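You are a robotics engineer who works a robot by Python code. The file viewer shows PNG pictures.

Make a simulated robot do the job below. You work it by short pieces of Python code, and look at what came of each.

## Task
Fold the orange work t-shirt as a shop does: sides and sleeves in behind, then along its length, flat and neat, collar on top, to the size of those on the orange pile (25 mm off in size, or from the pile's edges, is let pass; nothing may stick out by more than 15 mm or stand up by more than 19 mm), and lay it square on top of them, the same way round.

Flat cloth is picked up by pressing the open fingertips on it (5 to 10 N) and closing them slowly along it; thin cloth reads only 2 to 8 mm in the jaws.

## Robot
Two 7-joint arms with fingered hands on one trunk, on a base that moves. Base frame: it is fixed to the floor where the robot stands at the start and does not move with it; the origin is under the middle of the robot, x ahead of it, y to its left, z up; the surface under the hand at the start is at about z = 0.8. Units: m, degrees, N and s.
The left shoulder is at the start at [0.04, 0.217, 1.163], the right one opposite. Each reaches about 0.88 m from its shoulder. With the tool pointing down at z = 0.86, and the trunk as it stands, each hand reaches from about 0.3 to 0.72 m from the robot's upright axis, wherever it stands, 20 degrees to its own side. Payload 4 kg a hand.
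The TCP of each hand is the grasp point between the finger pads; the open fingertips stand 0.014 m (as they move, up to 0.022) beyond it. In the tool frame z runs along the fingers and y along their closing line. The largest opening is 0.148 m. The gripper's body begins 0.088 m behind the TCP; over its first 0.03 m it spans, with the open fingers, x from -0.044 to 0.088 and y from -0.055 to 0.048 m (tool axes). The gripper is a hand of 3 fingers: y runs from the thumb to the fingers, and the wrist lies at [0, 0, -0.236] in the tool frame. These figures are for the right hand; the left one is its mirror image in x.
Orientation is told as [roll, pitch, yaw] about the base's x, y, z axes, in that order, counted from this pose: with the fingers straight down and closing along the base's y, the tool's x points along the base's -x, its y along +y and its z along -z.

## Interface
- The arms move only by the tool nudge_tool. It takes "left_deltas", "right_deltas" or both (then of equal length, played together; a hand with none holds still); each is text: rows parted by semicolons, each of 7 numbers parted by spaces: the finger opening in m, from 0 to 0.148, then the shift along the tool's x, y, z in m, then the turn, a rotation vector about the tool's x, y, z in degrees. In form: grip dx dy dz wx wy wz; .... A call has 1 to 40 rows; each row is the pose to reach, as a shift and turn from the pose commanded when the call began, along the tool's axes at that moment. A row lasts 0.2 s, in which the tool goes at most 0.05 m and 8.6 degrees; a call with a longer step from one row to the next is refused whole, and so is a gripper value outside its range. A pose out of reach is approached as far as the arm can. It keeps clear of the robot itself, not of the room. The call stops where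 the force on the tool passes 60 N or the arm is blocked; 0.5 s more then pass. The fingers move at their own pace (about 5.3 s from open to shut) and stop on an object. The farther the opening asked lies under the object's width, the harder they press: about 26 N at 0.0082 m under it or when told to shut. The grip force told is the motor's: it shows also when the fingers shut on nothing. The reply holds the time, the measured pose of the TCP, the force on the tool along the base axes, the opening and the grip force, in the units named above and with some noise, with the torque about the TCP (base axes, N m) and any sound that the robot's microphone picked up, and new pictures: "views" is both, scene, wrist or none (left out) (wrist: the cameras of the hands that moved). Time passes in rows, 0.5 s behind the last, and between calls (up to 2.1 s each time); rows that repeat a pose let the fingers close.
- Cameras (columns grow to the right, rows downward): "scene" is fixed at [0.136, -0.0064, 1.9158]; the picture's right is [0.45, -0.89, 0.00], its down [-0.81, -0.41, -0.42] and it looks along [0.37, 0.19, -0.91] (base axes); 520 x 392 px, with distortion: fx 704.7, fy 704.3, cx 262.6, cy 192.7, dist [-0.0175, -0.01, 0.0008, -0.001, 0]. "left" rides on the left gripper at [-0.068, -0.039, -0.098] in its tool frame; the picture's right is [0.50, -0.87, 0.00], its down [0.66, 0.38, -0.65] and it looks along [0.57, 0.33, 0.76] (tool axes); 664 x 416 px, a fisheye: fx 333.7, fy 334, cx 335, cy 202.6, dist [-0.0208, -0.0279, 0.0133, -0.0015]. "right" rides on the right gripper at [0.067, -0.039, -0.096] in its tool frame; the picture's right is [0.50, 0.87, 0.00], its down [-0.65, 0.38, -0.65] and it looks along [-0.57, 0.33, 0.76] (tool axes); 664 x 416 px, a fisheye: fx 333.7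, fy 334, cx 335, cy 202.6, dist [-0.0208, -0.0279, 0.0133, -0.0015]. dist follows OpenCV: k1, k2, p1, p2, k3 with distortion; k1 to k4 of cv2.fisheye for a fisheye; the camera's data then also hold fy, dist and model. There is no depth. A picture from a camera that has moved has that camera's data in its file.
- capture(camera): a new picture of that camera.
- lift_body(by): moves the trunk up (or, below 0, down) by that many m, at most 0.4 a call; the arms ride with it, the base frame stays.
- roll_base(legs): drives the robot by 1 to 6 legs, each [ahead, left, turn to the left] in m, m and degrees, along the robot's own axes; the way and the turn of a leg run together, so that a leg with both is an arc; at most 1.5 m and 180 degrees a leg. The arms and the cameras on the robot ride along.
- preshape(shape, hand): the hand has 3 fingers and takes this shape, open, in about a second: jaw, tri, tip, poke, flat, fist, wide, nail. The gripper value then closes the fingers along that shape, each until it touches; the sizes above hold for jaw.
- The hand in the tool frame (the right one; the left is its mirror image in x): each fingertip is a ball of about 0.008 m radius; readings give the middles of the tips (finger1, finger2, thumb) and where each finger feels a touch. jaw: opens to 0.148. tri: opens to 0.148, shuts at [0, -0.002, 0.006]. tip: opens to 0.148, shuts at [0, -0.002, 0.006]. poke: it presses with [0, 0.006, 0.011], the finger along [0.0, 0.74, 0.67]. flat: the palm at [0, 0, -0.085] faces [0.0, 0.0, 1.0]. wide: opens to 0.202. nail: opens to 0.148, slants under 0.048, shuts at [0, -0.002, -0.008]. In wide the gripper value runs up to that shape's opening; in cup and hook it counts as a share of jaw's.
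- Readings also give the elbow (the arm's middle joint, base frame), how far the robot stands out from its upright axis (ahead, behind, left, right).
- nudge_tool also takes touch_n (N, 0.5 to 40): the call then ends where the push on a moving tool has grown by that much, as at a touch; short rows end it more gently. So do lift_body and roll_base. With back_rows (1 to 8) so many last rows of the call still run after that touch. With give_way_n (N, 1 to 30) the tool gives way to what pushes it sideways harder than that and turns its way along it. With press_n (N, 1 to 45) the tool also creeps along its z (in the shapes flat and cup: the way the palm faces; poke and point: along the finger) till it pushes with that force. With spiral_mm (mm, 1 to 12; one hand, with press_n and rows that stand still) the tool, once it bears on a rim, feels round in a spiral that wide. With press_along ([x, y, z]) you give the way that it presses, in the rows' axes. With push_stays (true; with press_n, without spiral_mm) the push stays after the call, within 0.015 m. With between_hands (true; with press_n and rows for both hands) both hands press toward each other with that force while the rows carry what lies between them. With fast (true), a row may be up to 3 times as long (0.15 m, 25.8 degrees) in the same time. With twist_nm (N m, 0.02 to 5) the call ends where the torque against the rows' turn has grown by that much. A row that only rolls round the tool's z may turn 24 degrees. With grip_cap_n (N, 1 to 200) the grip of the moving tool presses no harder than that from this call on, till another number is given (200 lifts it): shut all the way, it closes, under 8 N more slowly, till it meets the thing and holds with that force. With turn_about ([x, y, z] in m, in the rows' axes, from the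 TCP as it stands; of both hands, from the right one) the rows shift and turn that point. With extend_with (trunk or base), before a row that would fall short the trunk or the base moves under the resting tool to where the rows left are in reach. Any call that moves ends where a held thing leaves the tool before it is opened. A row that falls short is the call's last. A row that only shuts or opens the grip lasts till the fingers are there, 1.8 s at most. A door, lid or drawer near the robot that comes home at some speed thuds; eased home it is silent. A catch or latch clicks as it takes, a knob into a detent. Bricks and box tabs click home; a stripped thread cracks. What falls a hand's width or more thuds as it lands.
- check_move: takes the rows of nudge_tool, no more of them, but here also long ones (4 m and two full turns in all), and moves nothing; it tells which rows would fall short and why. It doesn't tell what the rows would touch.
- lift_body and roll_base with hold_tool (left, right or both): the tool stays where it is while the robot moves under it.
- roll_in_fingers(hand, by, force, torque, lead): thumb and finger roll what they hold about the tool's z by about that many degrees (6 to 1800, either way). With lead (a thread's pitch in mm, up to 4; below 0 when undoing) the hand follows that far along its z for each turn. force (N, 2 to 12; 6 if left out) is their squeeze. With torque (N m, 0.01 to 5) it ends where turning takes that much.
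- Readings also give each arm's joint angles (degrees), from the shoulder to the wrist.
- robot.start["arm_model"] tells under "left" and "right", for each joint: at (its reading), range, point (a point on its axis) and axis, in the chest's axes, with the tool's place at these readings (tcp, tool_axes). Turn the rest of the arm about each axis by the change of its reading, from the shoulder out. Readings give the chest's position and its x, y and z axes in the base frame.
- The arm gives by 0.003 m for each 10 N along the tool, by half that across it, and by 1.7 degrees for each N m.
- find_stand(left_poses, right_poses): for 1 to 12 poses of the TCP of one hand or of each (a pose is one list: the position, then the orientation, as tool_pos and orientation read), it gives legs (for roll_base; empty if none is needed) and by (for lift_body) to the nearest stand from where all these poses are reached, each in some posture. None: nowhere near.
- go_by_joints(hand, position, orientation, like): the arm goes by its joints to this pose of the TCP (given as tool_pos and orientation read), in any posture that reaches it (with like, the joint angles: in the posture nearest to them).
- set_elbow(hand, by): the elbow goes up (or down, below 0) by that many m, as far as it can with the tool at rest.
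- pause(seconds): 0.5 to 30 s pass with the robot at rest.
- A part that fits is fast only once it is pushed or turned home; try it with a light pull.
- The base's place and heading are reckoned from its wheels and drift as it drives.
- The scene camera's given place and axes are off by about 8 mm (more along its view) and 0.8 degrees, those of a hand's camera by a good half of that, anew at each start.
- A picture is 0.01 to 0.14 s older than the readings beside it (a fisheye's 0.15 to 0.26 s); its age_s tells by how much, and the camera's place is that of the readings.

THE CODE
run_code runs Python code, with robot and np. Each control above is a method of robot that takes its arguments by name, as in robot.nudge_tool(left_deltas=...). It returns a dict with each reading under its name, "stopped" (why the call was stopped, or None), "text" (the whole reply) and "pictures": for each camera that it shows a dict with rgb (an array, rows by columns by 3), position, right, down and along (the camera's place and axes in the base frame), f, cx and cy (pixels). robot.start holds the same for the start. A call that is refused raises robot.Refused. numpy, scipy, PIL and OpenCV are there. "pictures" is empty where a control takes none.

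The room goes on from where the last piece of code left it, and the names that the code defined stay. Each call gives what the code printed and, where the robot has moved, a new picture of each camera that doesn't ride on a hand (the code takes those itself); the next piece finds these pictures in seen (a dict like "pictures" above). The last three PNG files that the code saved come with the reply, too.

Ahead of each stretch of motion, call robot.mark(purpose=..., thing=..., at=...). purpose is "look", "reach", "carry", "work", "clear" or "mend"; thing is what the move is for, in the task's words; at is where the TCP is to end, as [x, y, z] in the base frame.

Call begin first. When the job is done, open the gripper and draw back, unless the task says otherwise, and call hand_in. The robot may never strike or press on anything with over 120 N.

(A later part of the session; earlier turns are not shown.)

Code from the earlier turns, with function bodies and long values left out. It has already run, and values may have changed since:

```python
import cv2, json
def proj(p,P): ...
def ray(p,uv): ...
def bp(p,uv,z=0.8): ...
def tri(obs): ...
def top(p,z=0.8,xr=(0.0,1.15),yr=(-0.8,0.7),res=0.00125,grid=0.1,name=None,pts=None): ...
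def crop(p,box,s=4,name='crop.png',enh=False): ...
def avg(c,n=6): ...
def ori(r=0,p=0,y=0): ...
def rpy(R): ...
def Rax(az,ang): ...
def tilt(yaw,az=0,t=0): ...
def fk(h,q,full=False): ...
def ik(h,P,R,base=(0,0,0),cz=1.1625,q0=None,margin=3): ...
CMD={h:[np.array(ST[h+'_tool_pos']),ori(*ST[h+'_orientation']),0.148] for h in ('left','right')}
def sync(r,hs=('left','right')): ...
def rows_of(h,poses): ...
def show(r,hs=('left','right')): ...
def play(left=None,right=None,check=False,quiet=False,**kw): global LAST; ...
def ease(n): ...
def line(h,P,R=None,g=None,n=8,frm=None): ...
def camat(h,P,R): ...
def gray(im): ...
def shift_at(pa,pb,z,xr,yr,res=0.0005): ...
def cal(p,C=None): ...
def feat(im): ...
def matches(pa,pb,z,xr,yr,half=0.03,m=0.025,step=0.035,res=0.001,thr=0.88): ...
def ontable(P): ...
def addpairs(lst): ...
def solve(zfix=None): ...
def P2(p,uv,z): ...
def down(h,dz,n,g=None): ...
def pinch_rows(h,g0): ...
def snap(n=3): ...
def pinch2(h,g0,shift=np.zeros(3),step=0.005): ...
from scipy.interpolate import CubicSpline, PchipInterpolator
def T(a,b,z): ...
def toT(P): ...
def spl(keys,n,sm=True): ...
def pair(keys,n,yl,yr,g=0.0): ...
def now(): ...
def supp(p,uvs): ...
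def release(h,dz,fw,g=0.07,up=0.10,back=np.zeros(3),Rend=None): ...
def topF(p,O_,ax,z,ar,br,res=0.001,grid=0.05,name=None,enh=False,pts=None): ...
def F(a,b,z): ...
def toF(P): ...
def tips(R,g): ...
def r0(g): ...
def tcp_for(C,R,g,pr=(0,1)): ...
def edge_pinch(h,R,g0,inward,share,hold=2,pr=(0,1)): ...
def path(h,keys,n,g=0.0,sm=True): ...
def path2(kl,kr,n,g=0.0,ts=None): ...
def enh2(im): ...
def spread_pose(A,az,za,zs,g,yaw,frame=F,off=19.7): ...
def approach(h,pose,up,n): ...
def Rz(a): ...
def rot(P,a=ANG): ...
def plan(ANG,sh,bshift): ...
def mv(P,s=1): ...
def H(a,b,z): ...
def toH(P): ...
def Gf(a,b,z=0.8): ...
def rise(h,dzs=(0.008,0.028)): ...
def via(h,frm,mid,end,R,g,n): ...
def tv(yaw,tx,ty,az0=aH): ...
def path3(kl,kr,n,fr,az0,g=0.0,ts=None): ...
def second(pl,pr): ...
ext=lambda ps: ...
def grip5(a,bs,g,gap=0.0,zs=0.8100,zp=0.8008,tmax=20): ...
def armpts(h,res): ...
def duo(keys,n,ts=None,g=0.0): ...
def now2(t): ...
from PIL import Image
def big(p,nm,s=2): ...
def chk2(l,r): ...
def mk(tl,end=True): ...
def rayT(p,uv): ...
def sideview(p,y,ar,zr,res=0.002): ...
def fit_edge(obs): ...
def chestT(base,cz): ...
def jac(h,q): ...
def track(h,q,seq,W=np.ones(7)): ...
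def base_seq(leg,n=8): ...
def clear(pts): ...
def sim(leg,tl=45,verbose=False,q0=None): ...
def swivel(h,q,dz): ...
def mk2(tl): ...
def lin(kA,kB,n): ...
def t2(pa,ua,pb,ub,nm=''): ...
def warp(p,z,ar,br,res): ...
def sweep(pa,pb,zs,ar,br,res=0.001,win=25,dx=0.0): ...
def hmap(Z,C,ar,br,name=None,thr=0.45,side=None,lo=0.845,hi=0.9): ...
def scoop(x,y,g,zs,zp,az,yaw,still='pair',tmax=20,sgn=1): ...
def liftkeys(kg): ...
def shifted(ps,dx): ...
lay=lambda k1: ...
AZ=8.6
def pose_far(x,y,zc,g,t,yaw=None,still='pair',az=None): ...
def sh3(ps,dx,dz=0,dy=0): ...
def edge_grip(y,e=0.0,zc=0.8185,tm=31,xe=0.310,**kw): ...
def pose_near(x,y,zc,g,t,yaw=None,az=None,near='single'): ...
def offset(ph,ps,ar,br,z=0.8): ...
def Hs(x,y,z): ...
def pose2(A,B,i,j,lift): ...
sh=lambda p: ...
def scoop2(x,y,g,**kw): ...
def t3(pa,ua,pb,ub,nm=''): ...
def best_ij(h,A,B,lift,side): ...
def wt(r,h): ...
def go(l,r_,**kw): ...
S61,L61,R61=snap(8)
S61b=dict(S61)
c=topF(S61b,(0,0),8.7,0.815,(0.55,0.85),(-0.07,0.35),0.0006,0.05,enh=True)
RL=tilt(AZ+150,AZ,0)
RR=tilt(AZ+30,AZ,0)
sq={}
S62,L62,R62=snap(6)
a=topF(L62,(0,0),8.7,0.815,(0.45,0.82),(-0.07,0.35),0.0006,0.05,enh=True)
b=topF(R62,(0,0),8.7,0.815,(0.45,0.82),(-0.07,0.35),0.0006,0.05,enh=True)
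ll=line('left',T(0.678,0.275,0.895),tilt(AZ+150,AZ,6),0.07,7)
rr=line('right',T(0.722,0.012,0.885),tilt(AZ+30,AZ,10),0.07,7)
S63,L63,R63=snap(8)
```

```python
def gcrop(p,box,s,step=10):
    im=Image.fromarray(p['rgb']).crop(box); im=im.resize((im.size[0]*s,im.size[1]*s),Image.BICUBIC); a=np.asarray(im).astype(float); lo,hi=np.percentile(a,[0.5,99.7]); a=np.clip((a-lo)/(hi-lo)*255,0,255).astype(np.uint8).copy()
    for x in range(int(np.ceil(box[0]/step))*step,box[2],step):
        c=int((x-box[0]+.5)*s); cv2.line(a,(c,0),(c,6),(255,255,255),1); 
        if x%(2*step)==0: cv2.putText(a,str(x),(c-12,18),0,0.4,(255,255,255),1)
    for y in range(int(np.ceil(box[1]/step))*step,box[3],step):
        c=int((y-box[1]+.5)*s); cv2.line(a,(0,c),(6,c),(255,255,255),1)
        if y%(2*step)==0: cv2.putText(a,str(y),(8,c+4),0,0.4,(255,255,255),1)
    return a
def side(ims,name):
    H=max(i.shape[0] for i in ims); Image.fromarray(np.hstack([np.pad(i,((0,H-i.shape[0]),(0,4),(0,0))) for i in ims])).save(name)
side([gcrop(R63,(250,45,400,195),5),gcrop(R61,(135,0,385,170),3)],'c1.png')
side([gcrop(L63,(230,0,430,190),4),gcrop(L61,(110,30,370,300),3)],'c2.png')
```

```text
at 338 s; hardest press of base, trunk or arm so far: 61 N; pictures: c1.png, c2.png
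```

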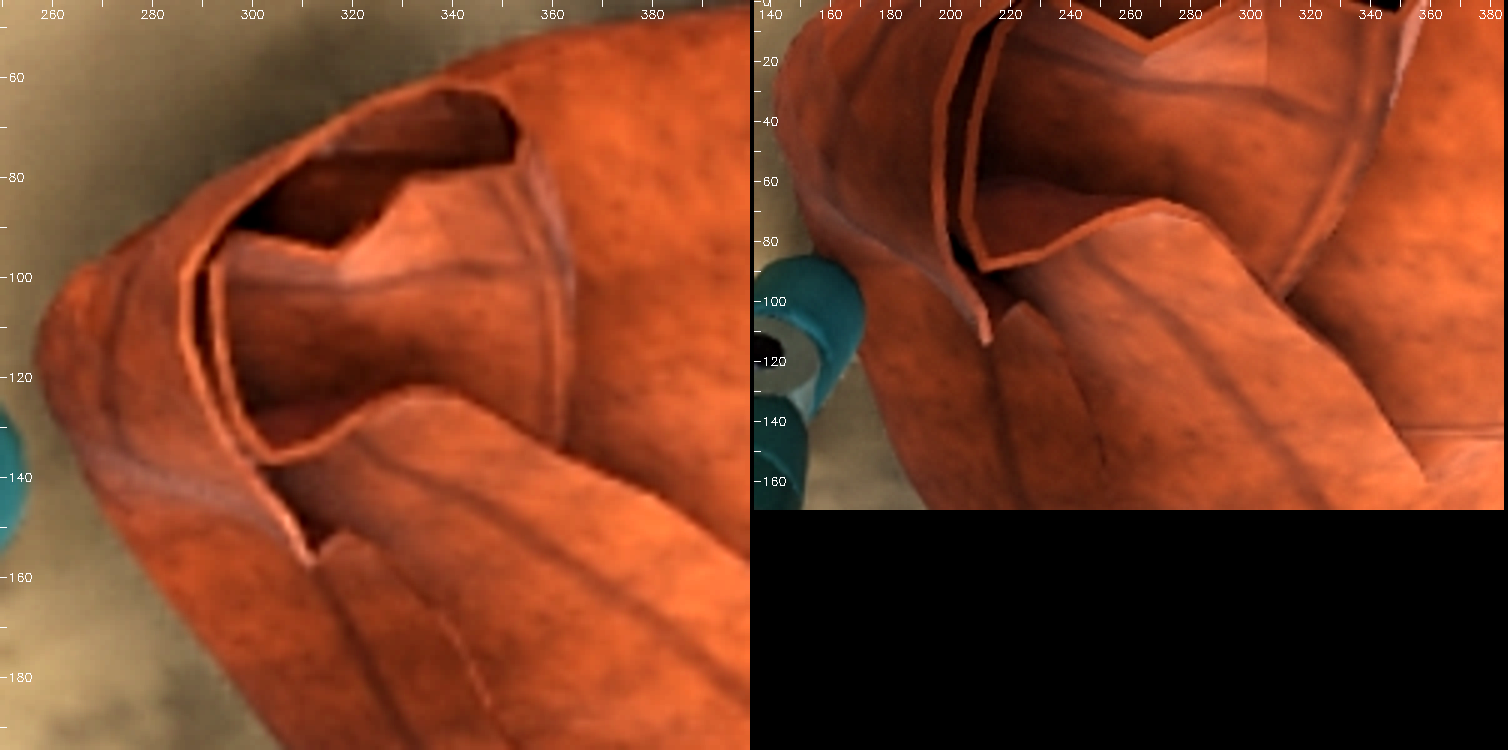

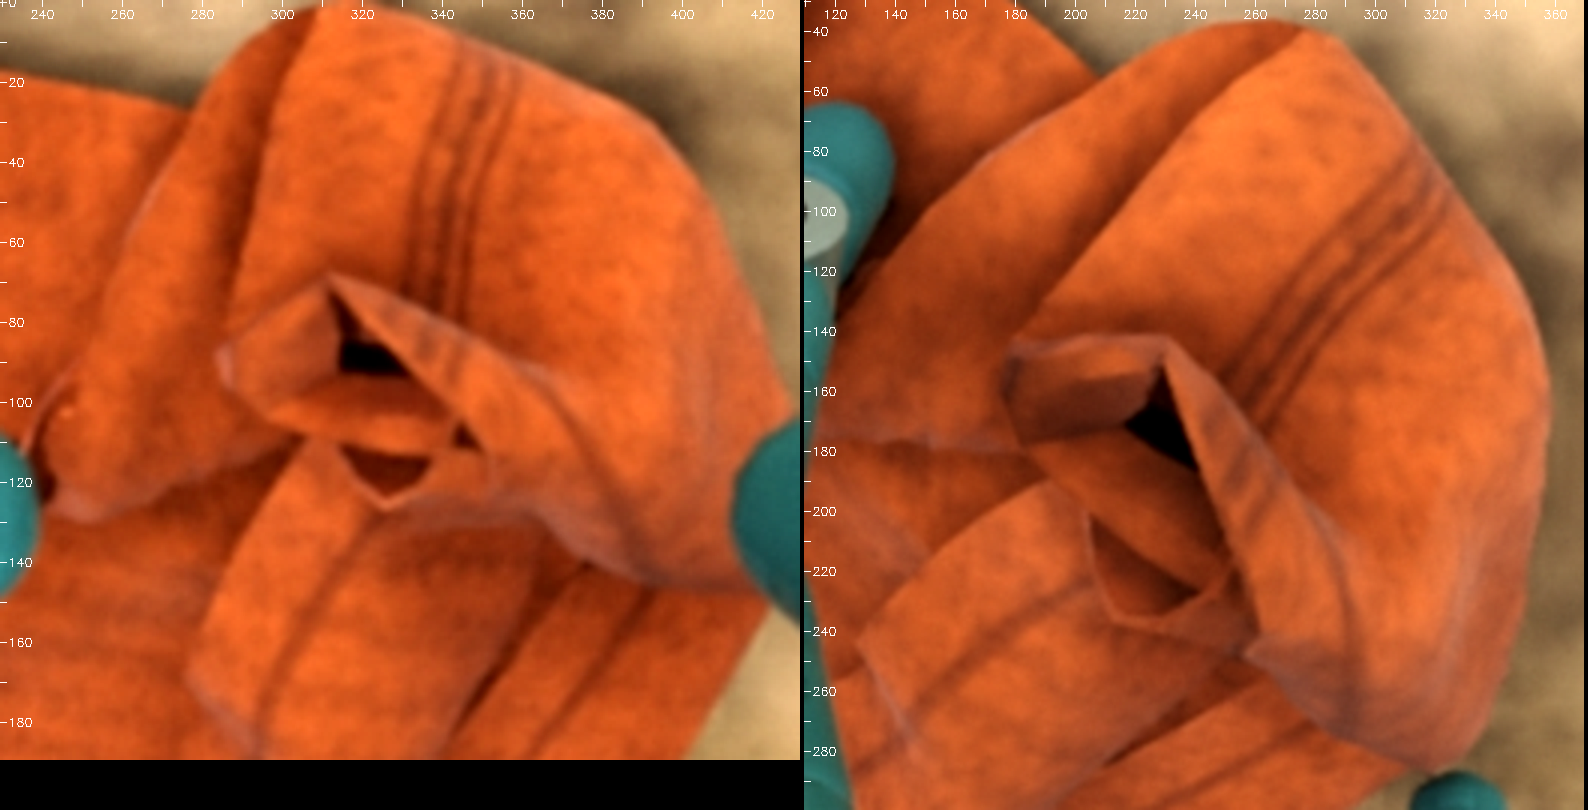

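```python
def t1(pa,ua,pb,ub,nm=''):
    X,e=tri([(cal(pa),np.array(ua,float)),(cal(pb),np.array(ub,float))]); print(nm,toT(X).round(4),np.round(e,1).tolist()); return X
print('cams',[toT(cal(p)['position']).round(3) for p in (R63,R61,L63,L61)])
t1(R63,(316.5,94),R61,(266,14),'R inner panel dip')
t1(R63,(303,137),R61,(211,89),'R inner panel corner')
t1(R63,(312,157),R61,(212,114),'R outer panel end')
t1(R63,(360,133),R61,(311,99),'R seam low (occl.)')
t1(R63,(352,76.5),R61,(349,3),'R true corner')
t1(R63,(356,98),R61,(336,40),'R seam x stitch')
t1(R63,(336,122),R61,(270,67),'R inner arch')
t1(R63,(346,63),L63,(221,333),'R mouth outer tip?')
t1(L63,(312,68),L61,(230,143),'L peak')
t1(L63,(284,87),L61,(178,146),'L near end')
t1(L63,(326,126),L61,(213,236),'L small mouth')
t1(L63,(276,168),L61,(128,243),'L inner cuff kink')
t1(L63,(350,12),L61,(318,88),'L seam outer')
t1(L63,(338,78),L61,(258,170),'L seam at stitch')
t1(L63,(332,92),L61,(246,200),'L seam end')
t1(L63,(354,120),L61,(259,247),'L front edge')
```

```text
cams [array([ 0.658, -0.061,  0.976]), array([ 0.703, -0.04 ,  0.908]), array([0.635, 0.341, 0.977]), array([0.633, 0.321, 0.92 ])]
R inner panel dip [ 0.7207 -0.0147  0.8402] [[0.1, 0.2], [0.0, -0.4]]
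R inner panel corner [ 0.7344 -0.0016  0.8494] [[0.5, -0.7], [-1.4, 1.3]]
R outer panel end [0.748  0.0208 0.8306] [[1.4, -1.7], [-3.0, 2.4]]
R seam low (occl.) [0.715  0.0162 0.833 ] [[0.4, -1.8], [-1.7, 3.0]]
R true corner [ 0.7031 -0.0137  0.835 ] [[-0.2, -0.4], [-0.0, 1.0]]
R seam x stitch [ 0.7066 -0.0036  0.8353] [[-0.3, -1.5], [-0.6, 2.9]]
R inner arch [0.7269 0.0092 0.8248] [[0.2, -1.3], [-1.0, 2.2]]
R mouth outer tip? [ 0.7072 -0.0171  0.8232] [[-2.2, 1.5], [-1.0, -0.5]]
L peak [0.6725 0.2833 0.8017] [[-1.1, 2.0], [2.7, -2.1]]
L near end [0.6646 0.2607 0.7902] [[-2.8, 1.6], [4.4, -0.6]]
L small mouth [0.686  0.2684 0.8335] [[-3.3, 2.5], [5.7, -1.7]]
L inner cuff kink [0.6805 0.2154 0.8082] [[-3.1, 0.6], [3.9, 0.8]]
L seam outer [0.6765 0.3215 0.7908] [[0.0, 0.1], [0.0, -0.2]]
L seam at stitch [0.6879 0.2855 0.8036] [[-0.8, 1.5], [1.8, -1.6]]
L seam end [0.6787 0.2877 0.8369] [[-2.3, 3.0], [5.0, -2.9]]
L front edge [0.6949 0.2805 0.839 ] [[-2.2, 2.5], [4.3, -2.4]]
at 338 s; hardest press of base, trunk or arm so far: 61 N; pictures: none, as the robot has not moved
```

```python
def mark_pts(p,box,s,pts):
    a=gcrop(p,box,s)
    for k,X in enumerate(pts):
        u=proj(cal(p),np.array(X)[None])[0]; c=(int((u[0]-box[0]+.5)*s),int((u[1]-box[1]+.5)*s)); cv2.circle(a,c,3,(0,255,0) if k%5 else (0,255,255),1)
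    return a
zsr=np.arange(0.80,0.861,0.006)
rayL=[bp(cal(L63),np.array([312.,68]),z)[0] for z in zsr]; rayL2=[bp(cal(L63),np.array([284.,87]),z)[0] for z in zsr]
rayR=[bp(cal(R63),np.array([353.,73]),z)[0] for z in zsr]
S61b=dict(S61); S61b['position']=S61['position']+T(-0.003,0.02,0); S63b=dict(S63); S63b['position']=S63['position']+T(-0.003,0.02,0)
side([mark_pts(R62,(345,280,435,360),8,rayL),mark_pts(R61,(335,290,425,365),8,rayL)],'c1.png')
side([mark_pts(L63,(205,300,275,360),8,rayR),mark_pts(L62,(280,315,325,360),8,rayR),mark_pts(S63b,(350,125,400,175),10,rayR)],'c2.png')
side([mark_pts(L62,(400,40,540,190),4,rayL),mark_pts(S61b,(175,100,235,165),12,rayL)],'c3.png')
```

```text
at 338 s; hardest press of base, trunk or arm so far: 61 N; pictures: c1.png, c2.png, c3.png
```

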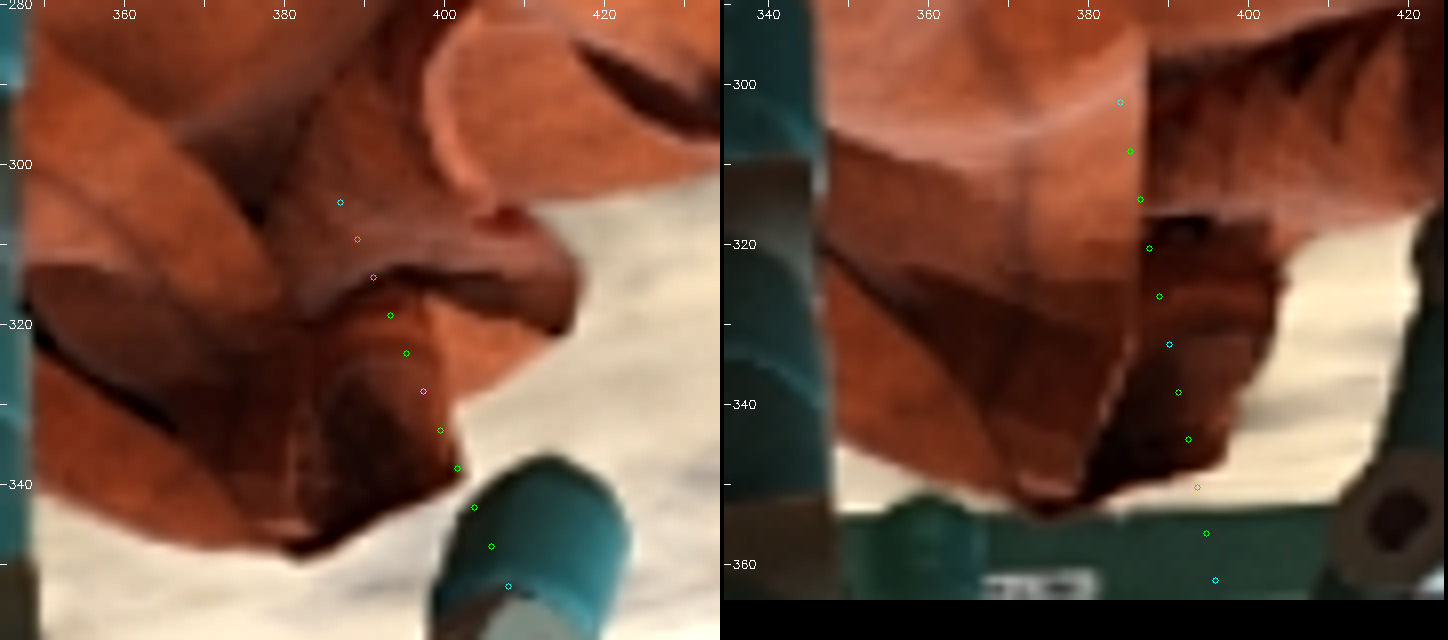

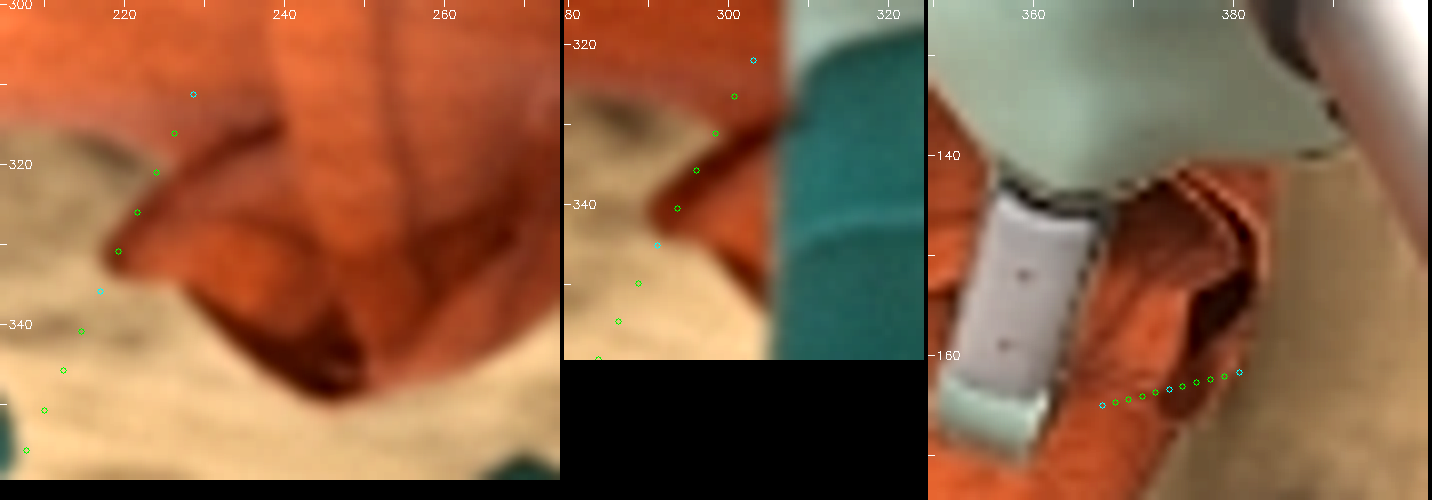

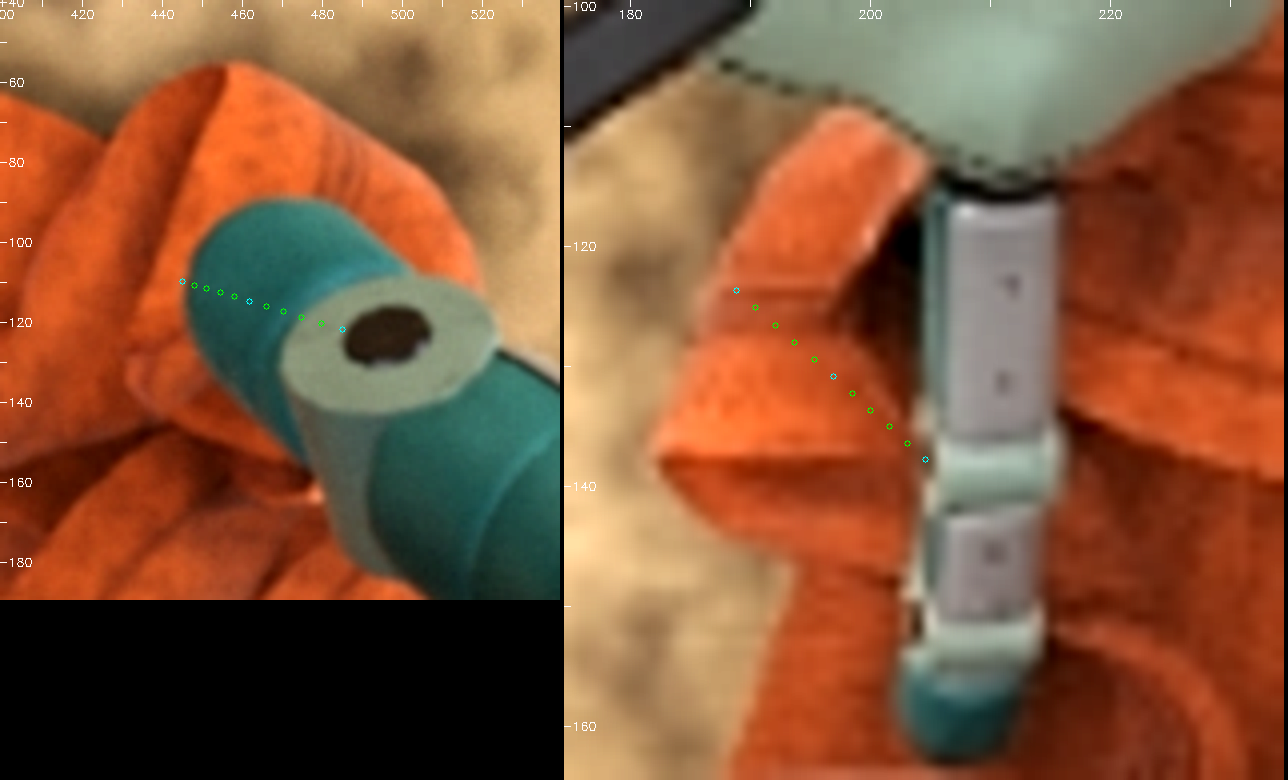

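```python
for uv,z in (((312,68),0.843),((333,90),0.846),((354,120),0.85),((284,87),0.832),((326,126),0.833)): print(toT(bp(cal(L63),np.array(uv,float),z)[0]).round(4))
print(toT(bp(cal(R63),np.array([353.,73]),0.827)[0]).round(4))
RL=tilt(AZ+150,AZ-60,20); RR=tilt(AZ+50,AZ,4)
CL=T(0.671,0.295,0.8345); CR=T(0.707,-0.013,0.823)
def pinch_pose(C,R,g,low=None):
    "shut point C; with low: those fingertips stay at the height of C"
    P=C-R@[0,0,0.006]
    if low is not None: P[2]=C[2]-tips(R,max(g,0.004))[low,2].mean()
    return (P,R,float(g))
lowL=list(np.argsort(tips(RL,0.04)[:,2])[:2])
pl=pinch_pose(CL,RL,0.04,lowL); pr=pinch_pose(CR,RR,0.04)
print([toT(pl[0]+t).round(3) for t in tips(RL,0.04)],[toT(pr[0]+t).round(3) for t in tips(RR,0.04)])
ll=via('left',CMD['left'],pl[0]+[0,0,0.03],pl[0],RL,0.04,9); rr=via('right',CMD['right'],pr[0]+[0,0,0.035],pr[0],RR,0.04,9)
robot.mark(purpose='reach',thing="orange t-shirt's hem corners",at=[float(x) for x in pr[0]])
r=go(ll,rr,quiet=True); print(wt(r,'left'),wt(r,'right'))
S64,L64,R64=snap(4); side([gcrop(L64,(170,20,500,290),3)],'c1.png'); side([gcrop(R64,(170,20,500,290),3)],'c2.png')
```

```text
[0.6637 0.2979 0.843 ]
[0.676  0.2939 0.846 ]
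[0.6903 0.2869 0.85  ]
[0.6589 0.28   0.832 ]
[0.6869 0.2702 0.833 ]
[ 0.7043 -0.0122  0.827 ]
[array([0.684, 0.272, 0.849]), array([0.643, 0.294, 0.835]), array([0.686, 0.319, 0.834])] [array([ 0.68 , -0.023,  0.821]), array([0.712, 0.015, 0.823]), array([ 0.729, -0.031,  0.825])]
[array([0.6839, 0.2722, 0.8472]), array([0.6442, 0.2931, 0.8332]), array([0.6861, 0.3176, 0.834 ])] [array([ 0.6822, -0.0226,  0.8182]), array([0.7125, 0.0148, 0.821 ]), array([ 0.7295, -0.0314,  0.8219])]
at 341 s; hardest press of base, trunk or arm so far: 61 N; pictures: scene, c1.png, c2.png
```

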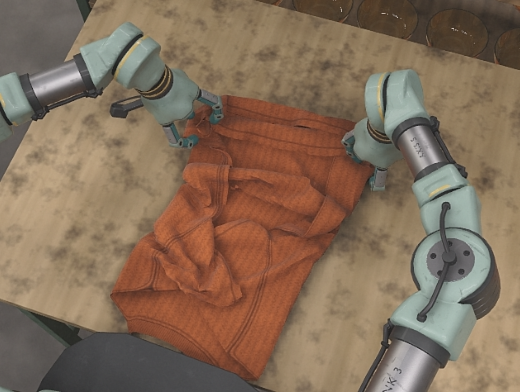

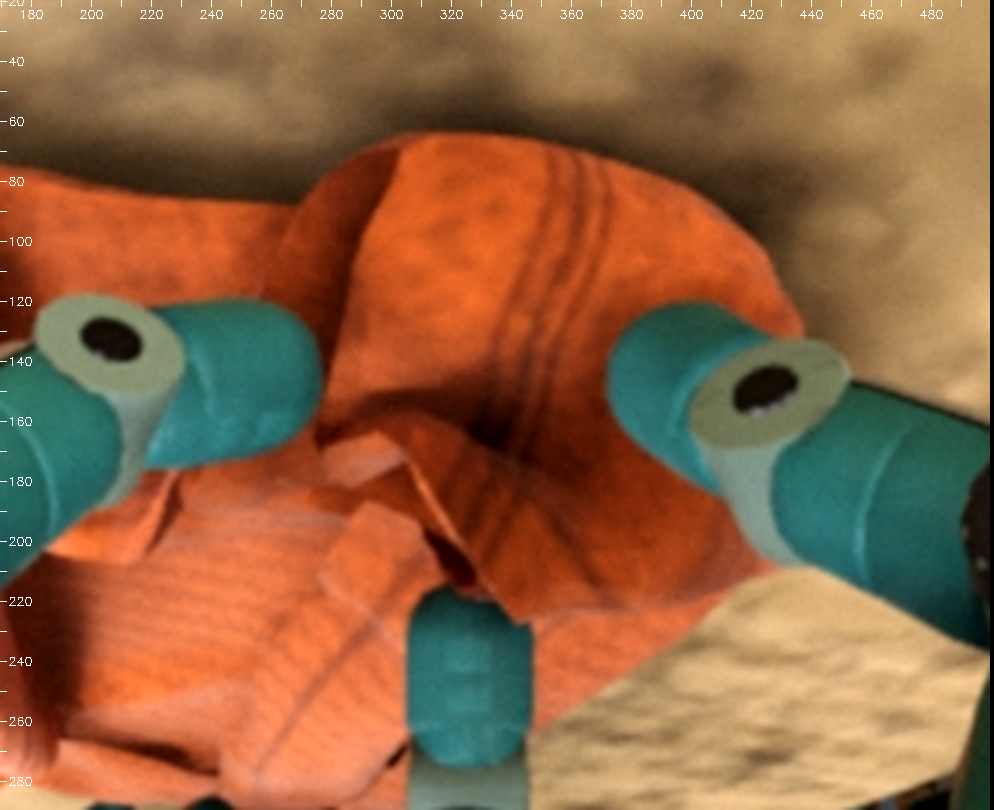

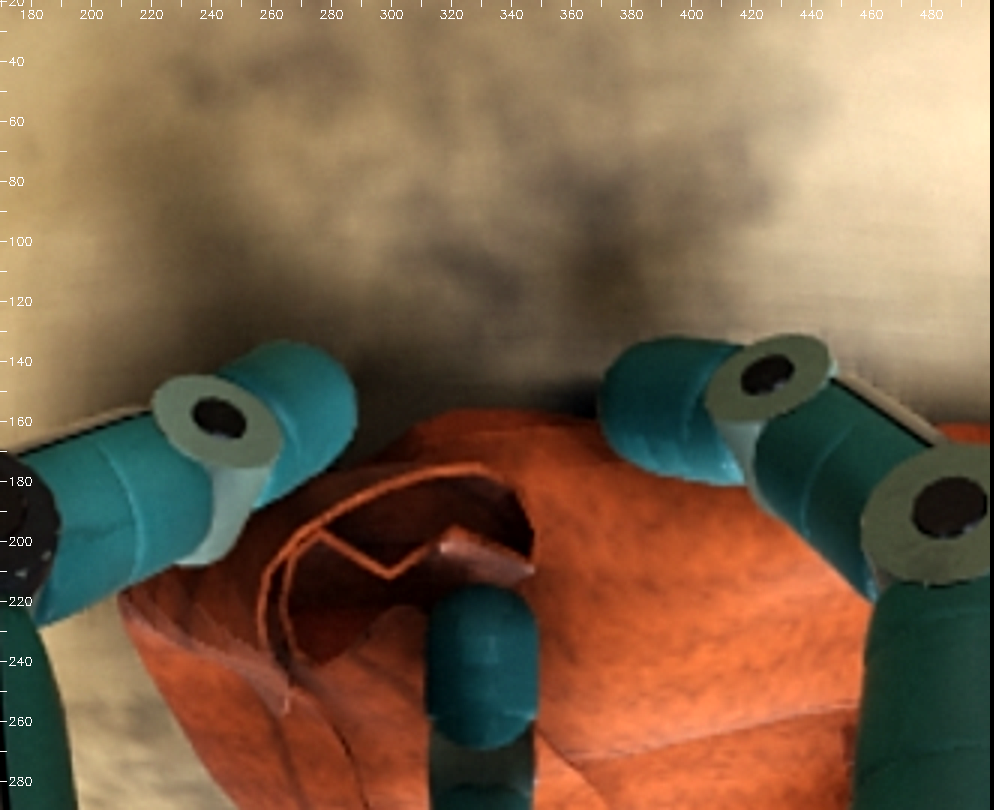

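```python
gs=[0.034,0.028,0.022,0.016,0.010,0.0,0.0,0.0,0.0,0.0]
ll=[pinch_pose(CL+[0,0,-0.001],RL,g,lowL) for g in gs]; rr=[pinch_pose(CR+[0,0,0.001],RR,g) for g in gs]
ll+= [(ll[-1][0]+[0,0,d],RL,0.0) for d in (0.006,0.016,0.03,0.04)]; rr+=[(rr[-1][0]+[0,0,d],RR,0.0) for d in (0.006,0.018,0.036,0.05)]
robot.mark(purpose='work',thing="orange t-shirt's hem corners",at=[float(x) for x in rr[-1][0]])
r=go(ll,rr)
S65,L65,R65=snap(4); big(L65,'l',2); big(R65,'r',2); crop(S65,(140,50,420,260),4,'c1.png',True)
```

```text
t 344.8 stopped None
left [0.6172, 0.3939, 0.8793] [9.7, 17.4, 160.1] F [-0.4, 0.1, -1.3] gap 0.0168 gf 25.9 q [90.7, 33.3, -86.1, 79.3, -112.1, 89.1, 78.8]
   tips [[-0.0035, 0.0034, 0.0016], [0.0054, 0.0038, 0.0017], [0.0001, -0.011, 0.0029]] elbow [0.32, 0.596, 1.084]
right [0.7019, 0.094, 0.8775] [-2.8, -3.0, 58.6] F [-0.2, 0.2, 0.1] gap 0.0174 gf 26.1 q [102.9, 17.0, -113.5, 55.0, -98.3, 92.9, 47.1]
   tips [[0.0071, 0.0017, 0.0024], [-0.0074, 0.0034, 0.0016], [0.0002, -0.0103, 0.0017]] elbow [0.458, -0.08, 1.146]
base [0.0229, 0.1525, 9.0] chest [0.0309, 0.1528, 1.0773]
   left joints allow a turn about the tool's z of [250.0, -120.0]
   right joints allow a turn about the tool's z of [130.0, -210.0]
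   hardest press of base, trunk or arm so far 61 N
   stops so far 1
at 345 s; hardest press of base, trunk or arm so far: 61 N; pictures: scene, l.png, r.png, c1.png
```

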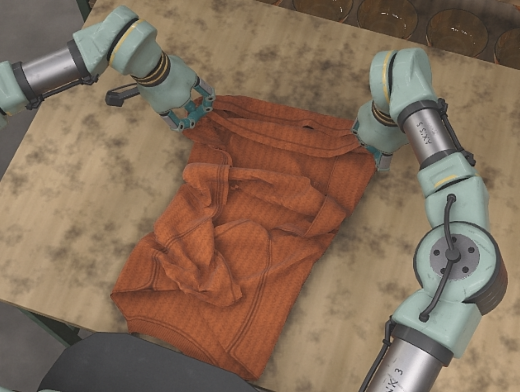

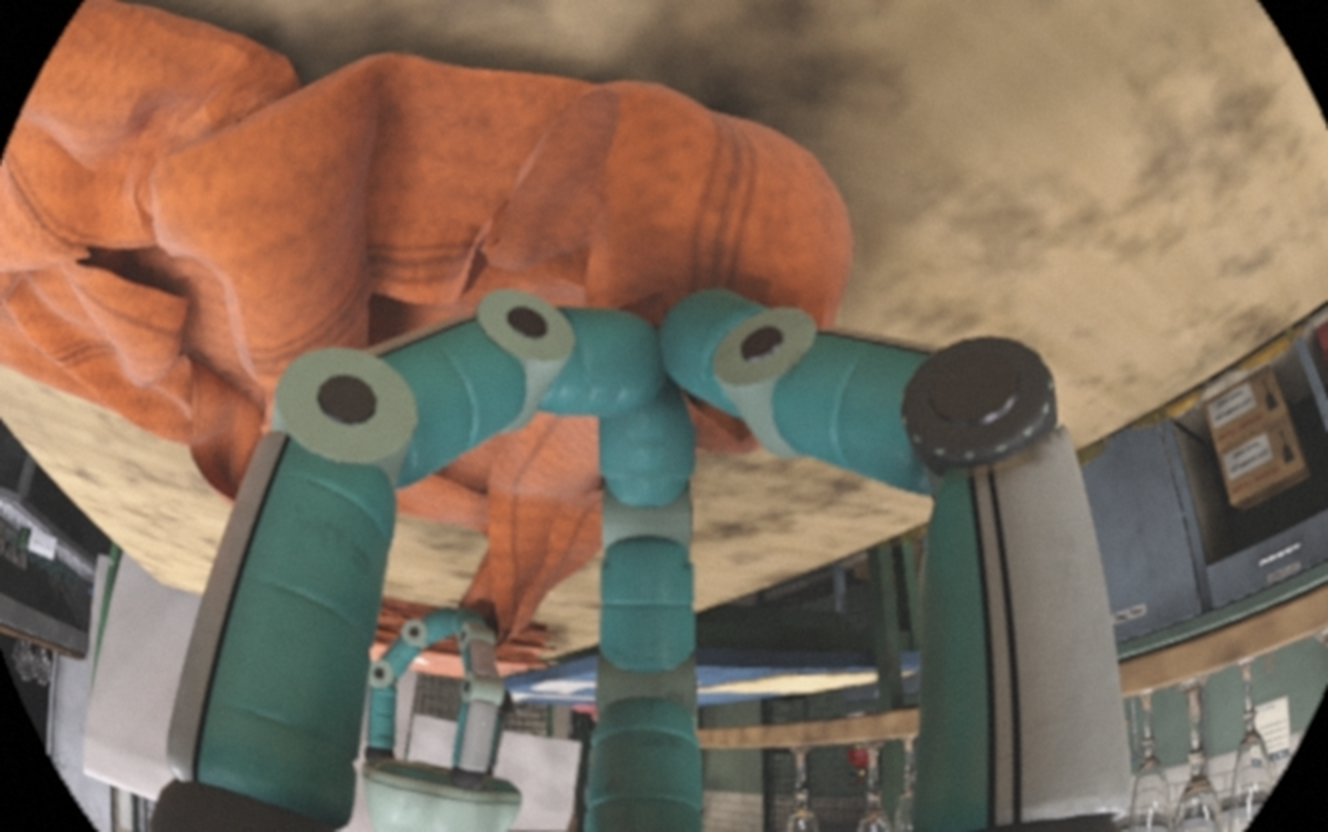

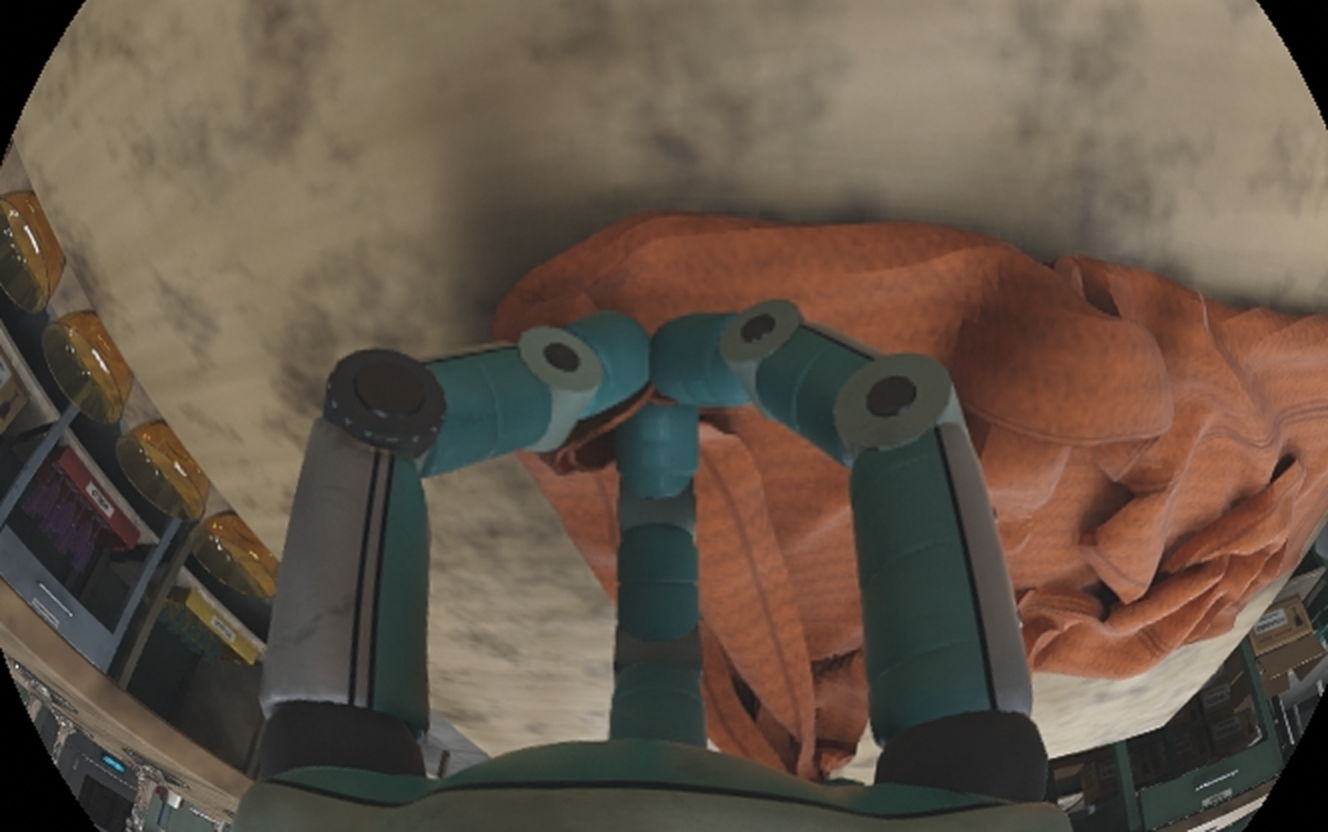

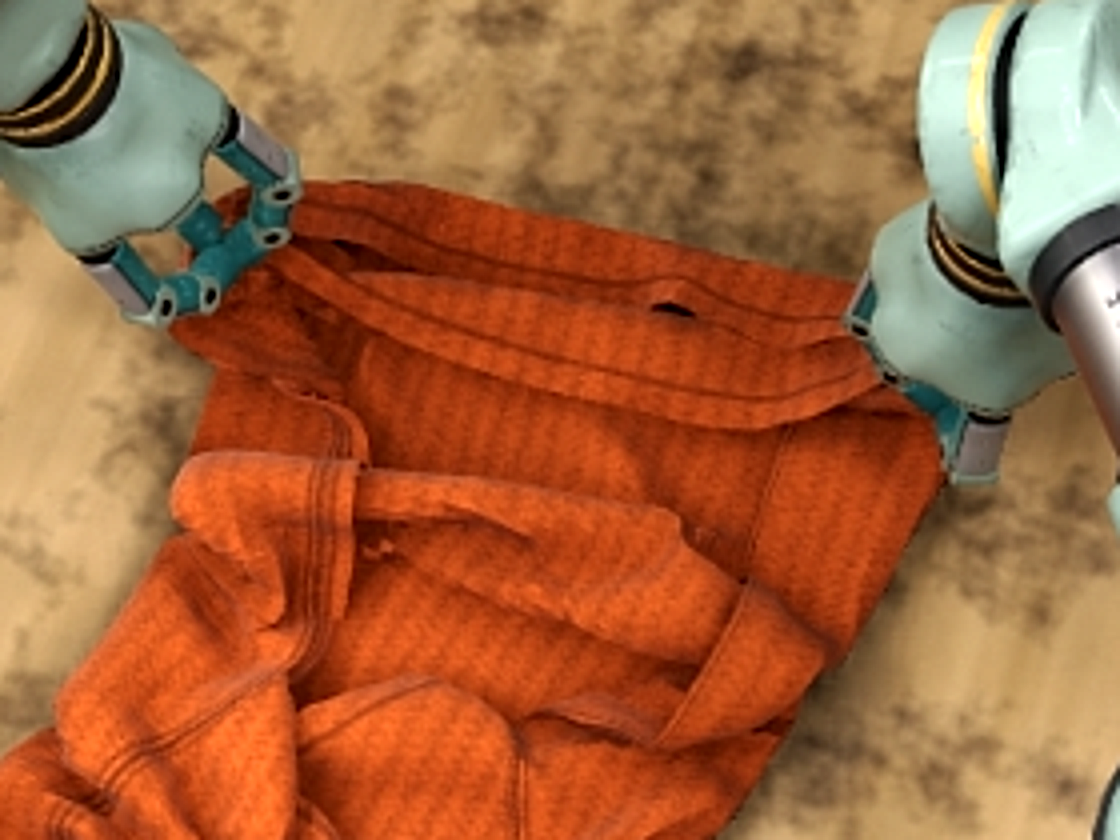

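```python
RL=tv(AZ+150,20,-10,AZ); RR=tv(AZ+55,20,10,AZ)
ll=via('left',CMD['left'],T(0.705,0.325,0.92),T(0.755,0.355,0.925),RL,0.0,12); rr=via('right',CMD['right'],T(0.73,-0.04,0.92),T(0.765,-0.065,0.925),RR,0.0,12)
robot.mark(purpose='work',thing="orange t-shirt's hem",at=[float(x) for x in rr[-1][0]])
r=go(ll,rr)
S66,L66,R66=snap(4); big(L66,'l',2); big(R66,'r',2); crop(S66,(110,0,470,270),3,'c1.png',True)
```

```text
t 347.9 stopped None
left [0.6926, 0.4629, 0.9244] [-2.0, 22.3, 157.7] F [-0.4, -0.9, -1.4] gap 0.0165 gf 25.9 q [96.3, 28.6, -88.9, 61.1, -115.5, 87.7, 66.2]
   tips [[-0.0035, 0.0034, 0.0016], [0.0054, 0.0038, 0.0017], [0.0001, -0.011, 0.0029]] elbow [0.335, 0.571, 1.115]
right [0.7669, 0.051, 0.923] [-11.4, -20.0, 65.8] F [-0.7, 1.1, 0.1] gap 0.0168 gf 25.9 q [102.8, 28.1, -105.3, 58.1, -98.2, 76.9, 42.1]
   tips [[0.0055, 0.0027, 0.0021], [-0.0074, 0.0034, 0.0016], [0.0002, -0.0103, 0.0017]] elbow [0.447, -0.149, 1.145]
base [0.0229, 0.1525, 9.0] chest [0.0311, 0.1523, 1.0773]
   left joints allow a turn about the tool's z of [240.0, -110.0]
   right joints allow a turn about the tool's z of [130.0, -210.0]
   hardest press of base, trunk or arm so far 61 N
   stops so far 1
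at 348 s; hardest press of base, trunk or arm so far: 61 N; pictures: scene, l.png, r.png, c1.png
```

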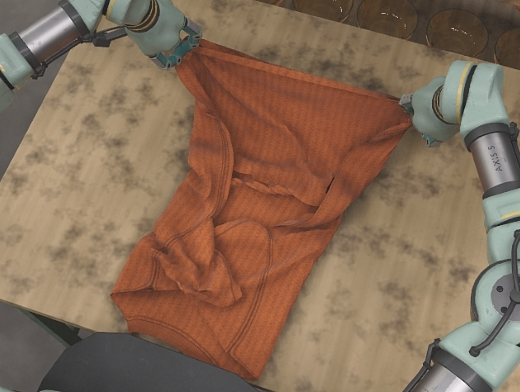

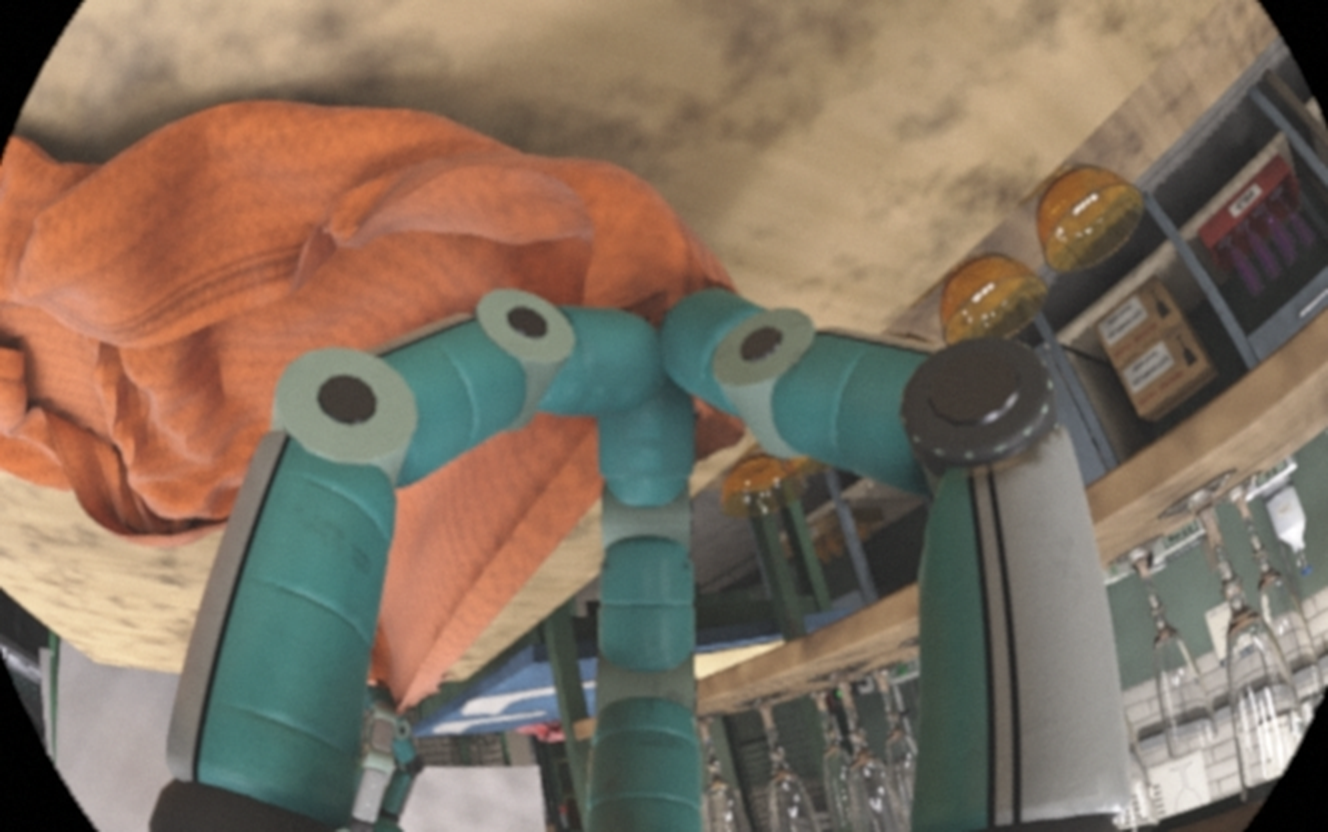

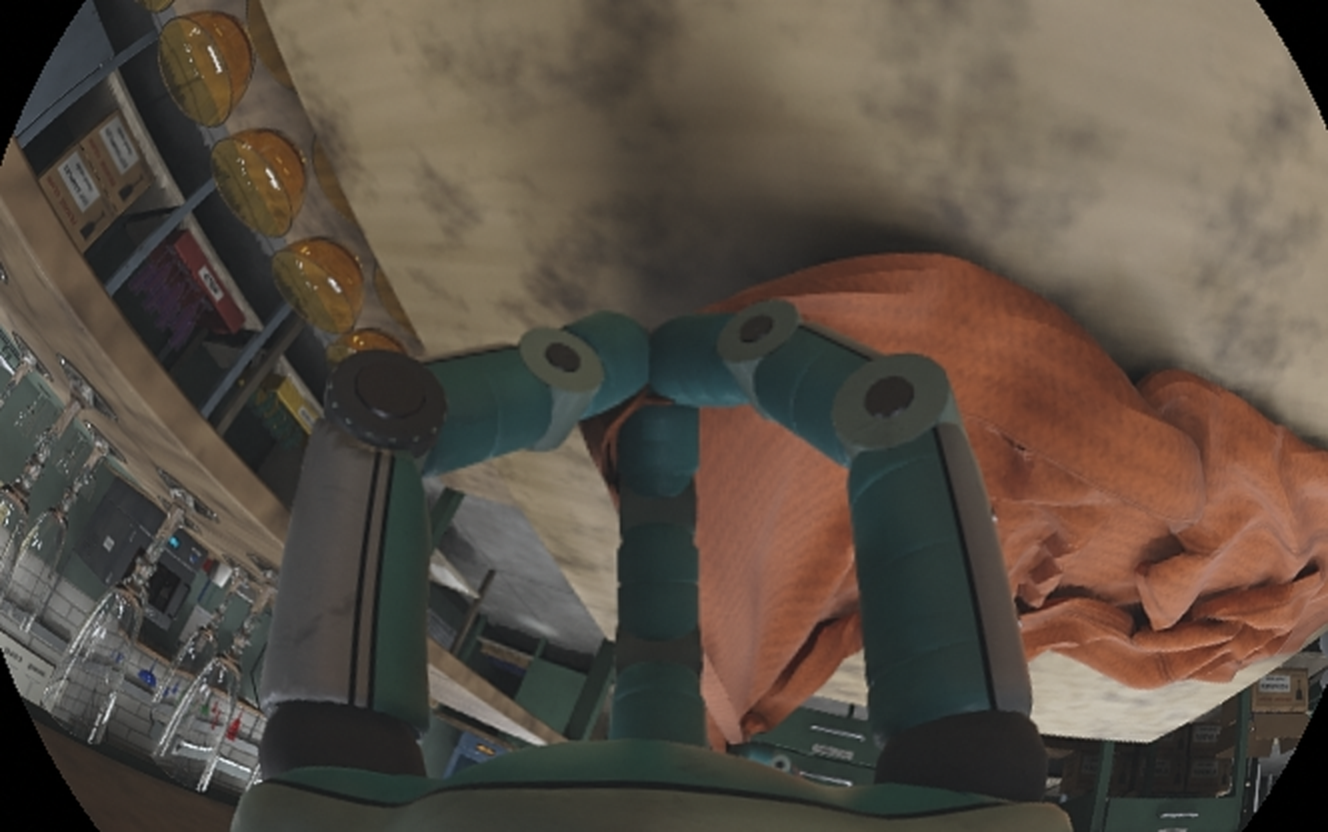

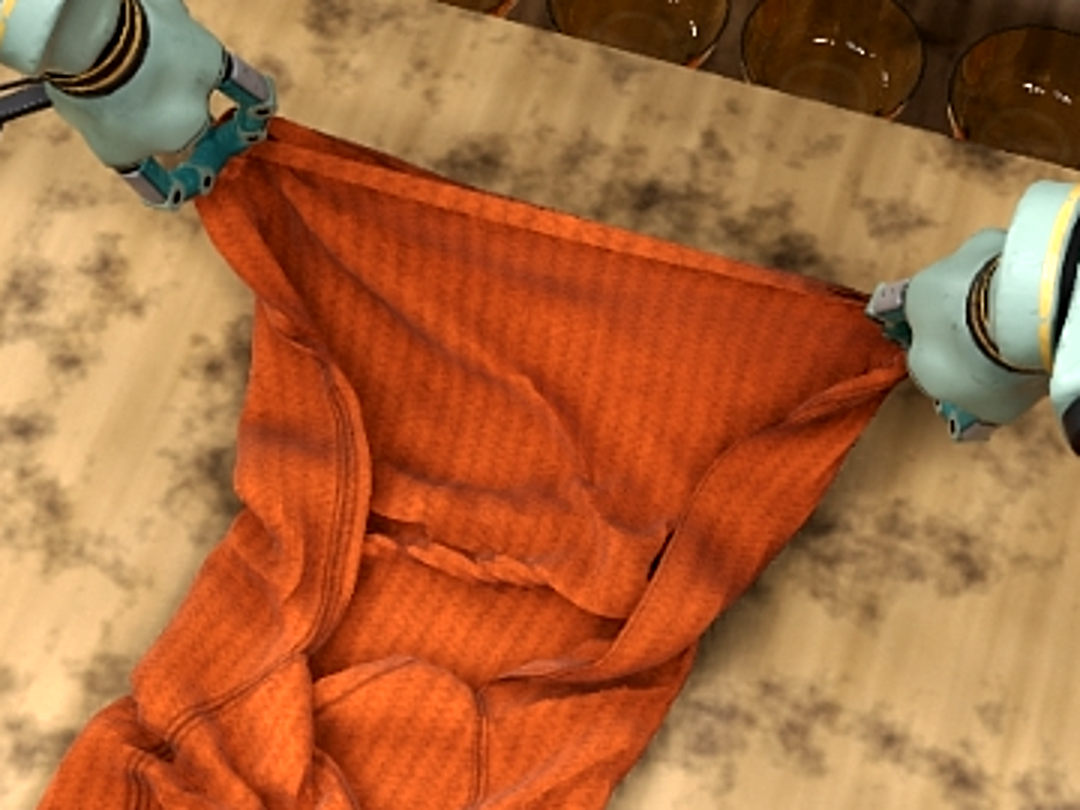

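```python
def keyed(keys,n,ts=None,g=0.0,az=None):
    "keys: x,y,z (table frame), yaw, tilt ahead, tilt left"
    keys=np.array(keys,float)
    if ts is None:
        ts=np.r_[0,np.cumsum(np.linalg.norm(np.diff(keys[:,:3],axis=0),axis=1)+0.001*np.abs(np.diff(keys[:,3:],axis=0)).max(1))]
    ts=np.array(ts,float)/ts[-1]
    return [(T(x,y,z),tv(AZ+yw,tx,ty,AZ if az is None else az),g) for x,y,z,yw,tx,ty in PchipInterpolator(ts,keys)(np.minimum(ease(n),1))]
l1=keyed([[0.755,0.355,0.925,150,20,-10],[0.80,0.354,0.875,150,28,-8],[0.826,0.353,0.832,150,33,-6]],9)
r1=keyed([[0.765,-0.065,0.925,55,20,10],[0.805,-0.064,0.875,55,28,8],[0.828,-0.063,0.832,55,33,6]],9)
l2=keyed([[0.826,0.353,0.832,150,33,-6],[0.826,0.335,0.846,150,33,-8],[0.825,0.288,0.860,150,33,-11],[0.825,0.242,0.848,150,34,-14],[0.825,0.224,0.829,150,34,-15]],13)
r2=keyed([[0.828,-0.063,0.832,55,33,6],[0.828,-0.04,0.855,55,33,8],[0.827,0.024,0.877,55,33,11],[0.827,0.086,0.858,55,35,14],[0.827,0.110,0.829,55,35,15]],13)
print(chk2(l1+l2,r1+r2))
```

```text
every row is in reach
at 348 s; hardest press of base, trunk or arm so far: 61 N; pictures: scene
```

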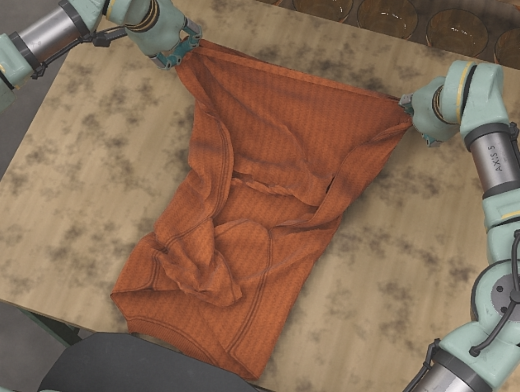

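```python
robot.mark(purpose='work',thing="orange t-shirt's sides at the hem",at=[float(x) for x in r2[-1][0]])
r=go(l1+l2,r1+r2)
S67,L67,R67=snap(5); big(L67,'l',2); big(R67,'r',2); topF(S67,(0,0),8.7,0.81,(0.24,0.92),(-0.12,0.48),0.0008,0.05,name='ts.png',enh=True)
```

```text
t 353.7 stopped None
left [0.7821, 0.3451, 0.8278] [-5.4, 37.0, 156.3] F [-0.8, 1.2, 0.1] gap 0.0165 gf 25.8 q [82.0, 12.8, -83.3, 49.1, -125.0, 60.9, 82.0]
   tips [[-0.0035, 0.0034, 0.0016], [0.0054, 0.0038, 0.0017], [0.0001, -0.011, 0.0029]] elbow [0.377, 0.479, 1.031]
right [0.8023, 0.2341, 0.8284] [-22.4, -32.0, 70.2] F [-1.2, -1.4, 2.4] gap 0.0168 gf 25.6 q [88.1, 8.8, -101.0, 47.0, -110.4, 50.8, 66.5]
   tips [[0.0055, 0.0027, 0.0021], [-0.0074, 0.0034, 0.0016], [0.0002, -0.0103, 0.0017]] elbow [0.464, -0.025, 1.06]
base [0.0229, 0.1525, 9.0] chest [0.031, 0.1525, 1.0773]
   left joints allow a turn about the tool's z of [260.0, -110.0]
   right joints allow a turn about the tool's z of [110.0, -240.0]
   hardest press of base, trunk or arm so far 61 N
   stops so far 1
at 354 s; hardest press of base, trunk or arm so far: 61 N; pictures: scene, l.png, r.png, ts.png
```

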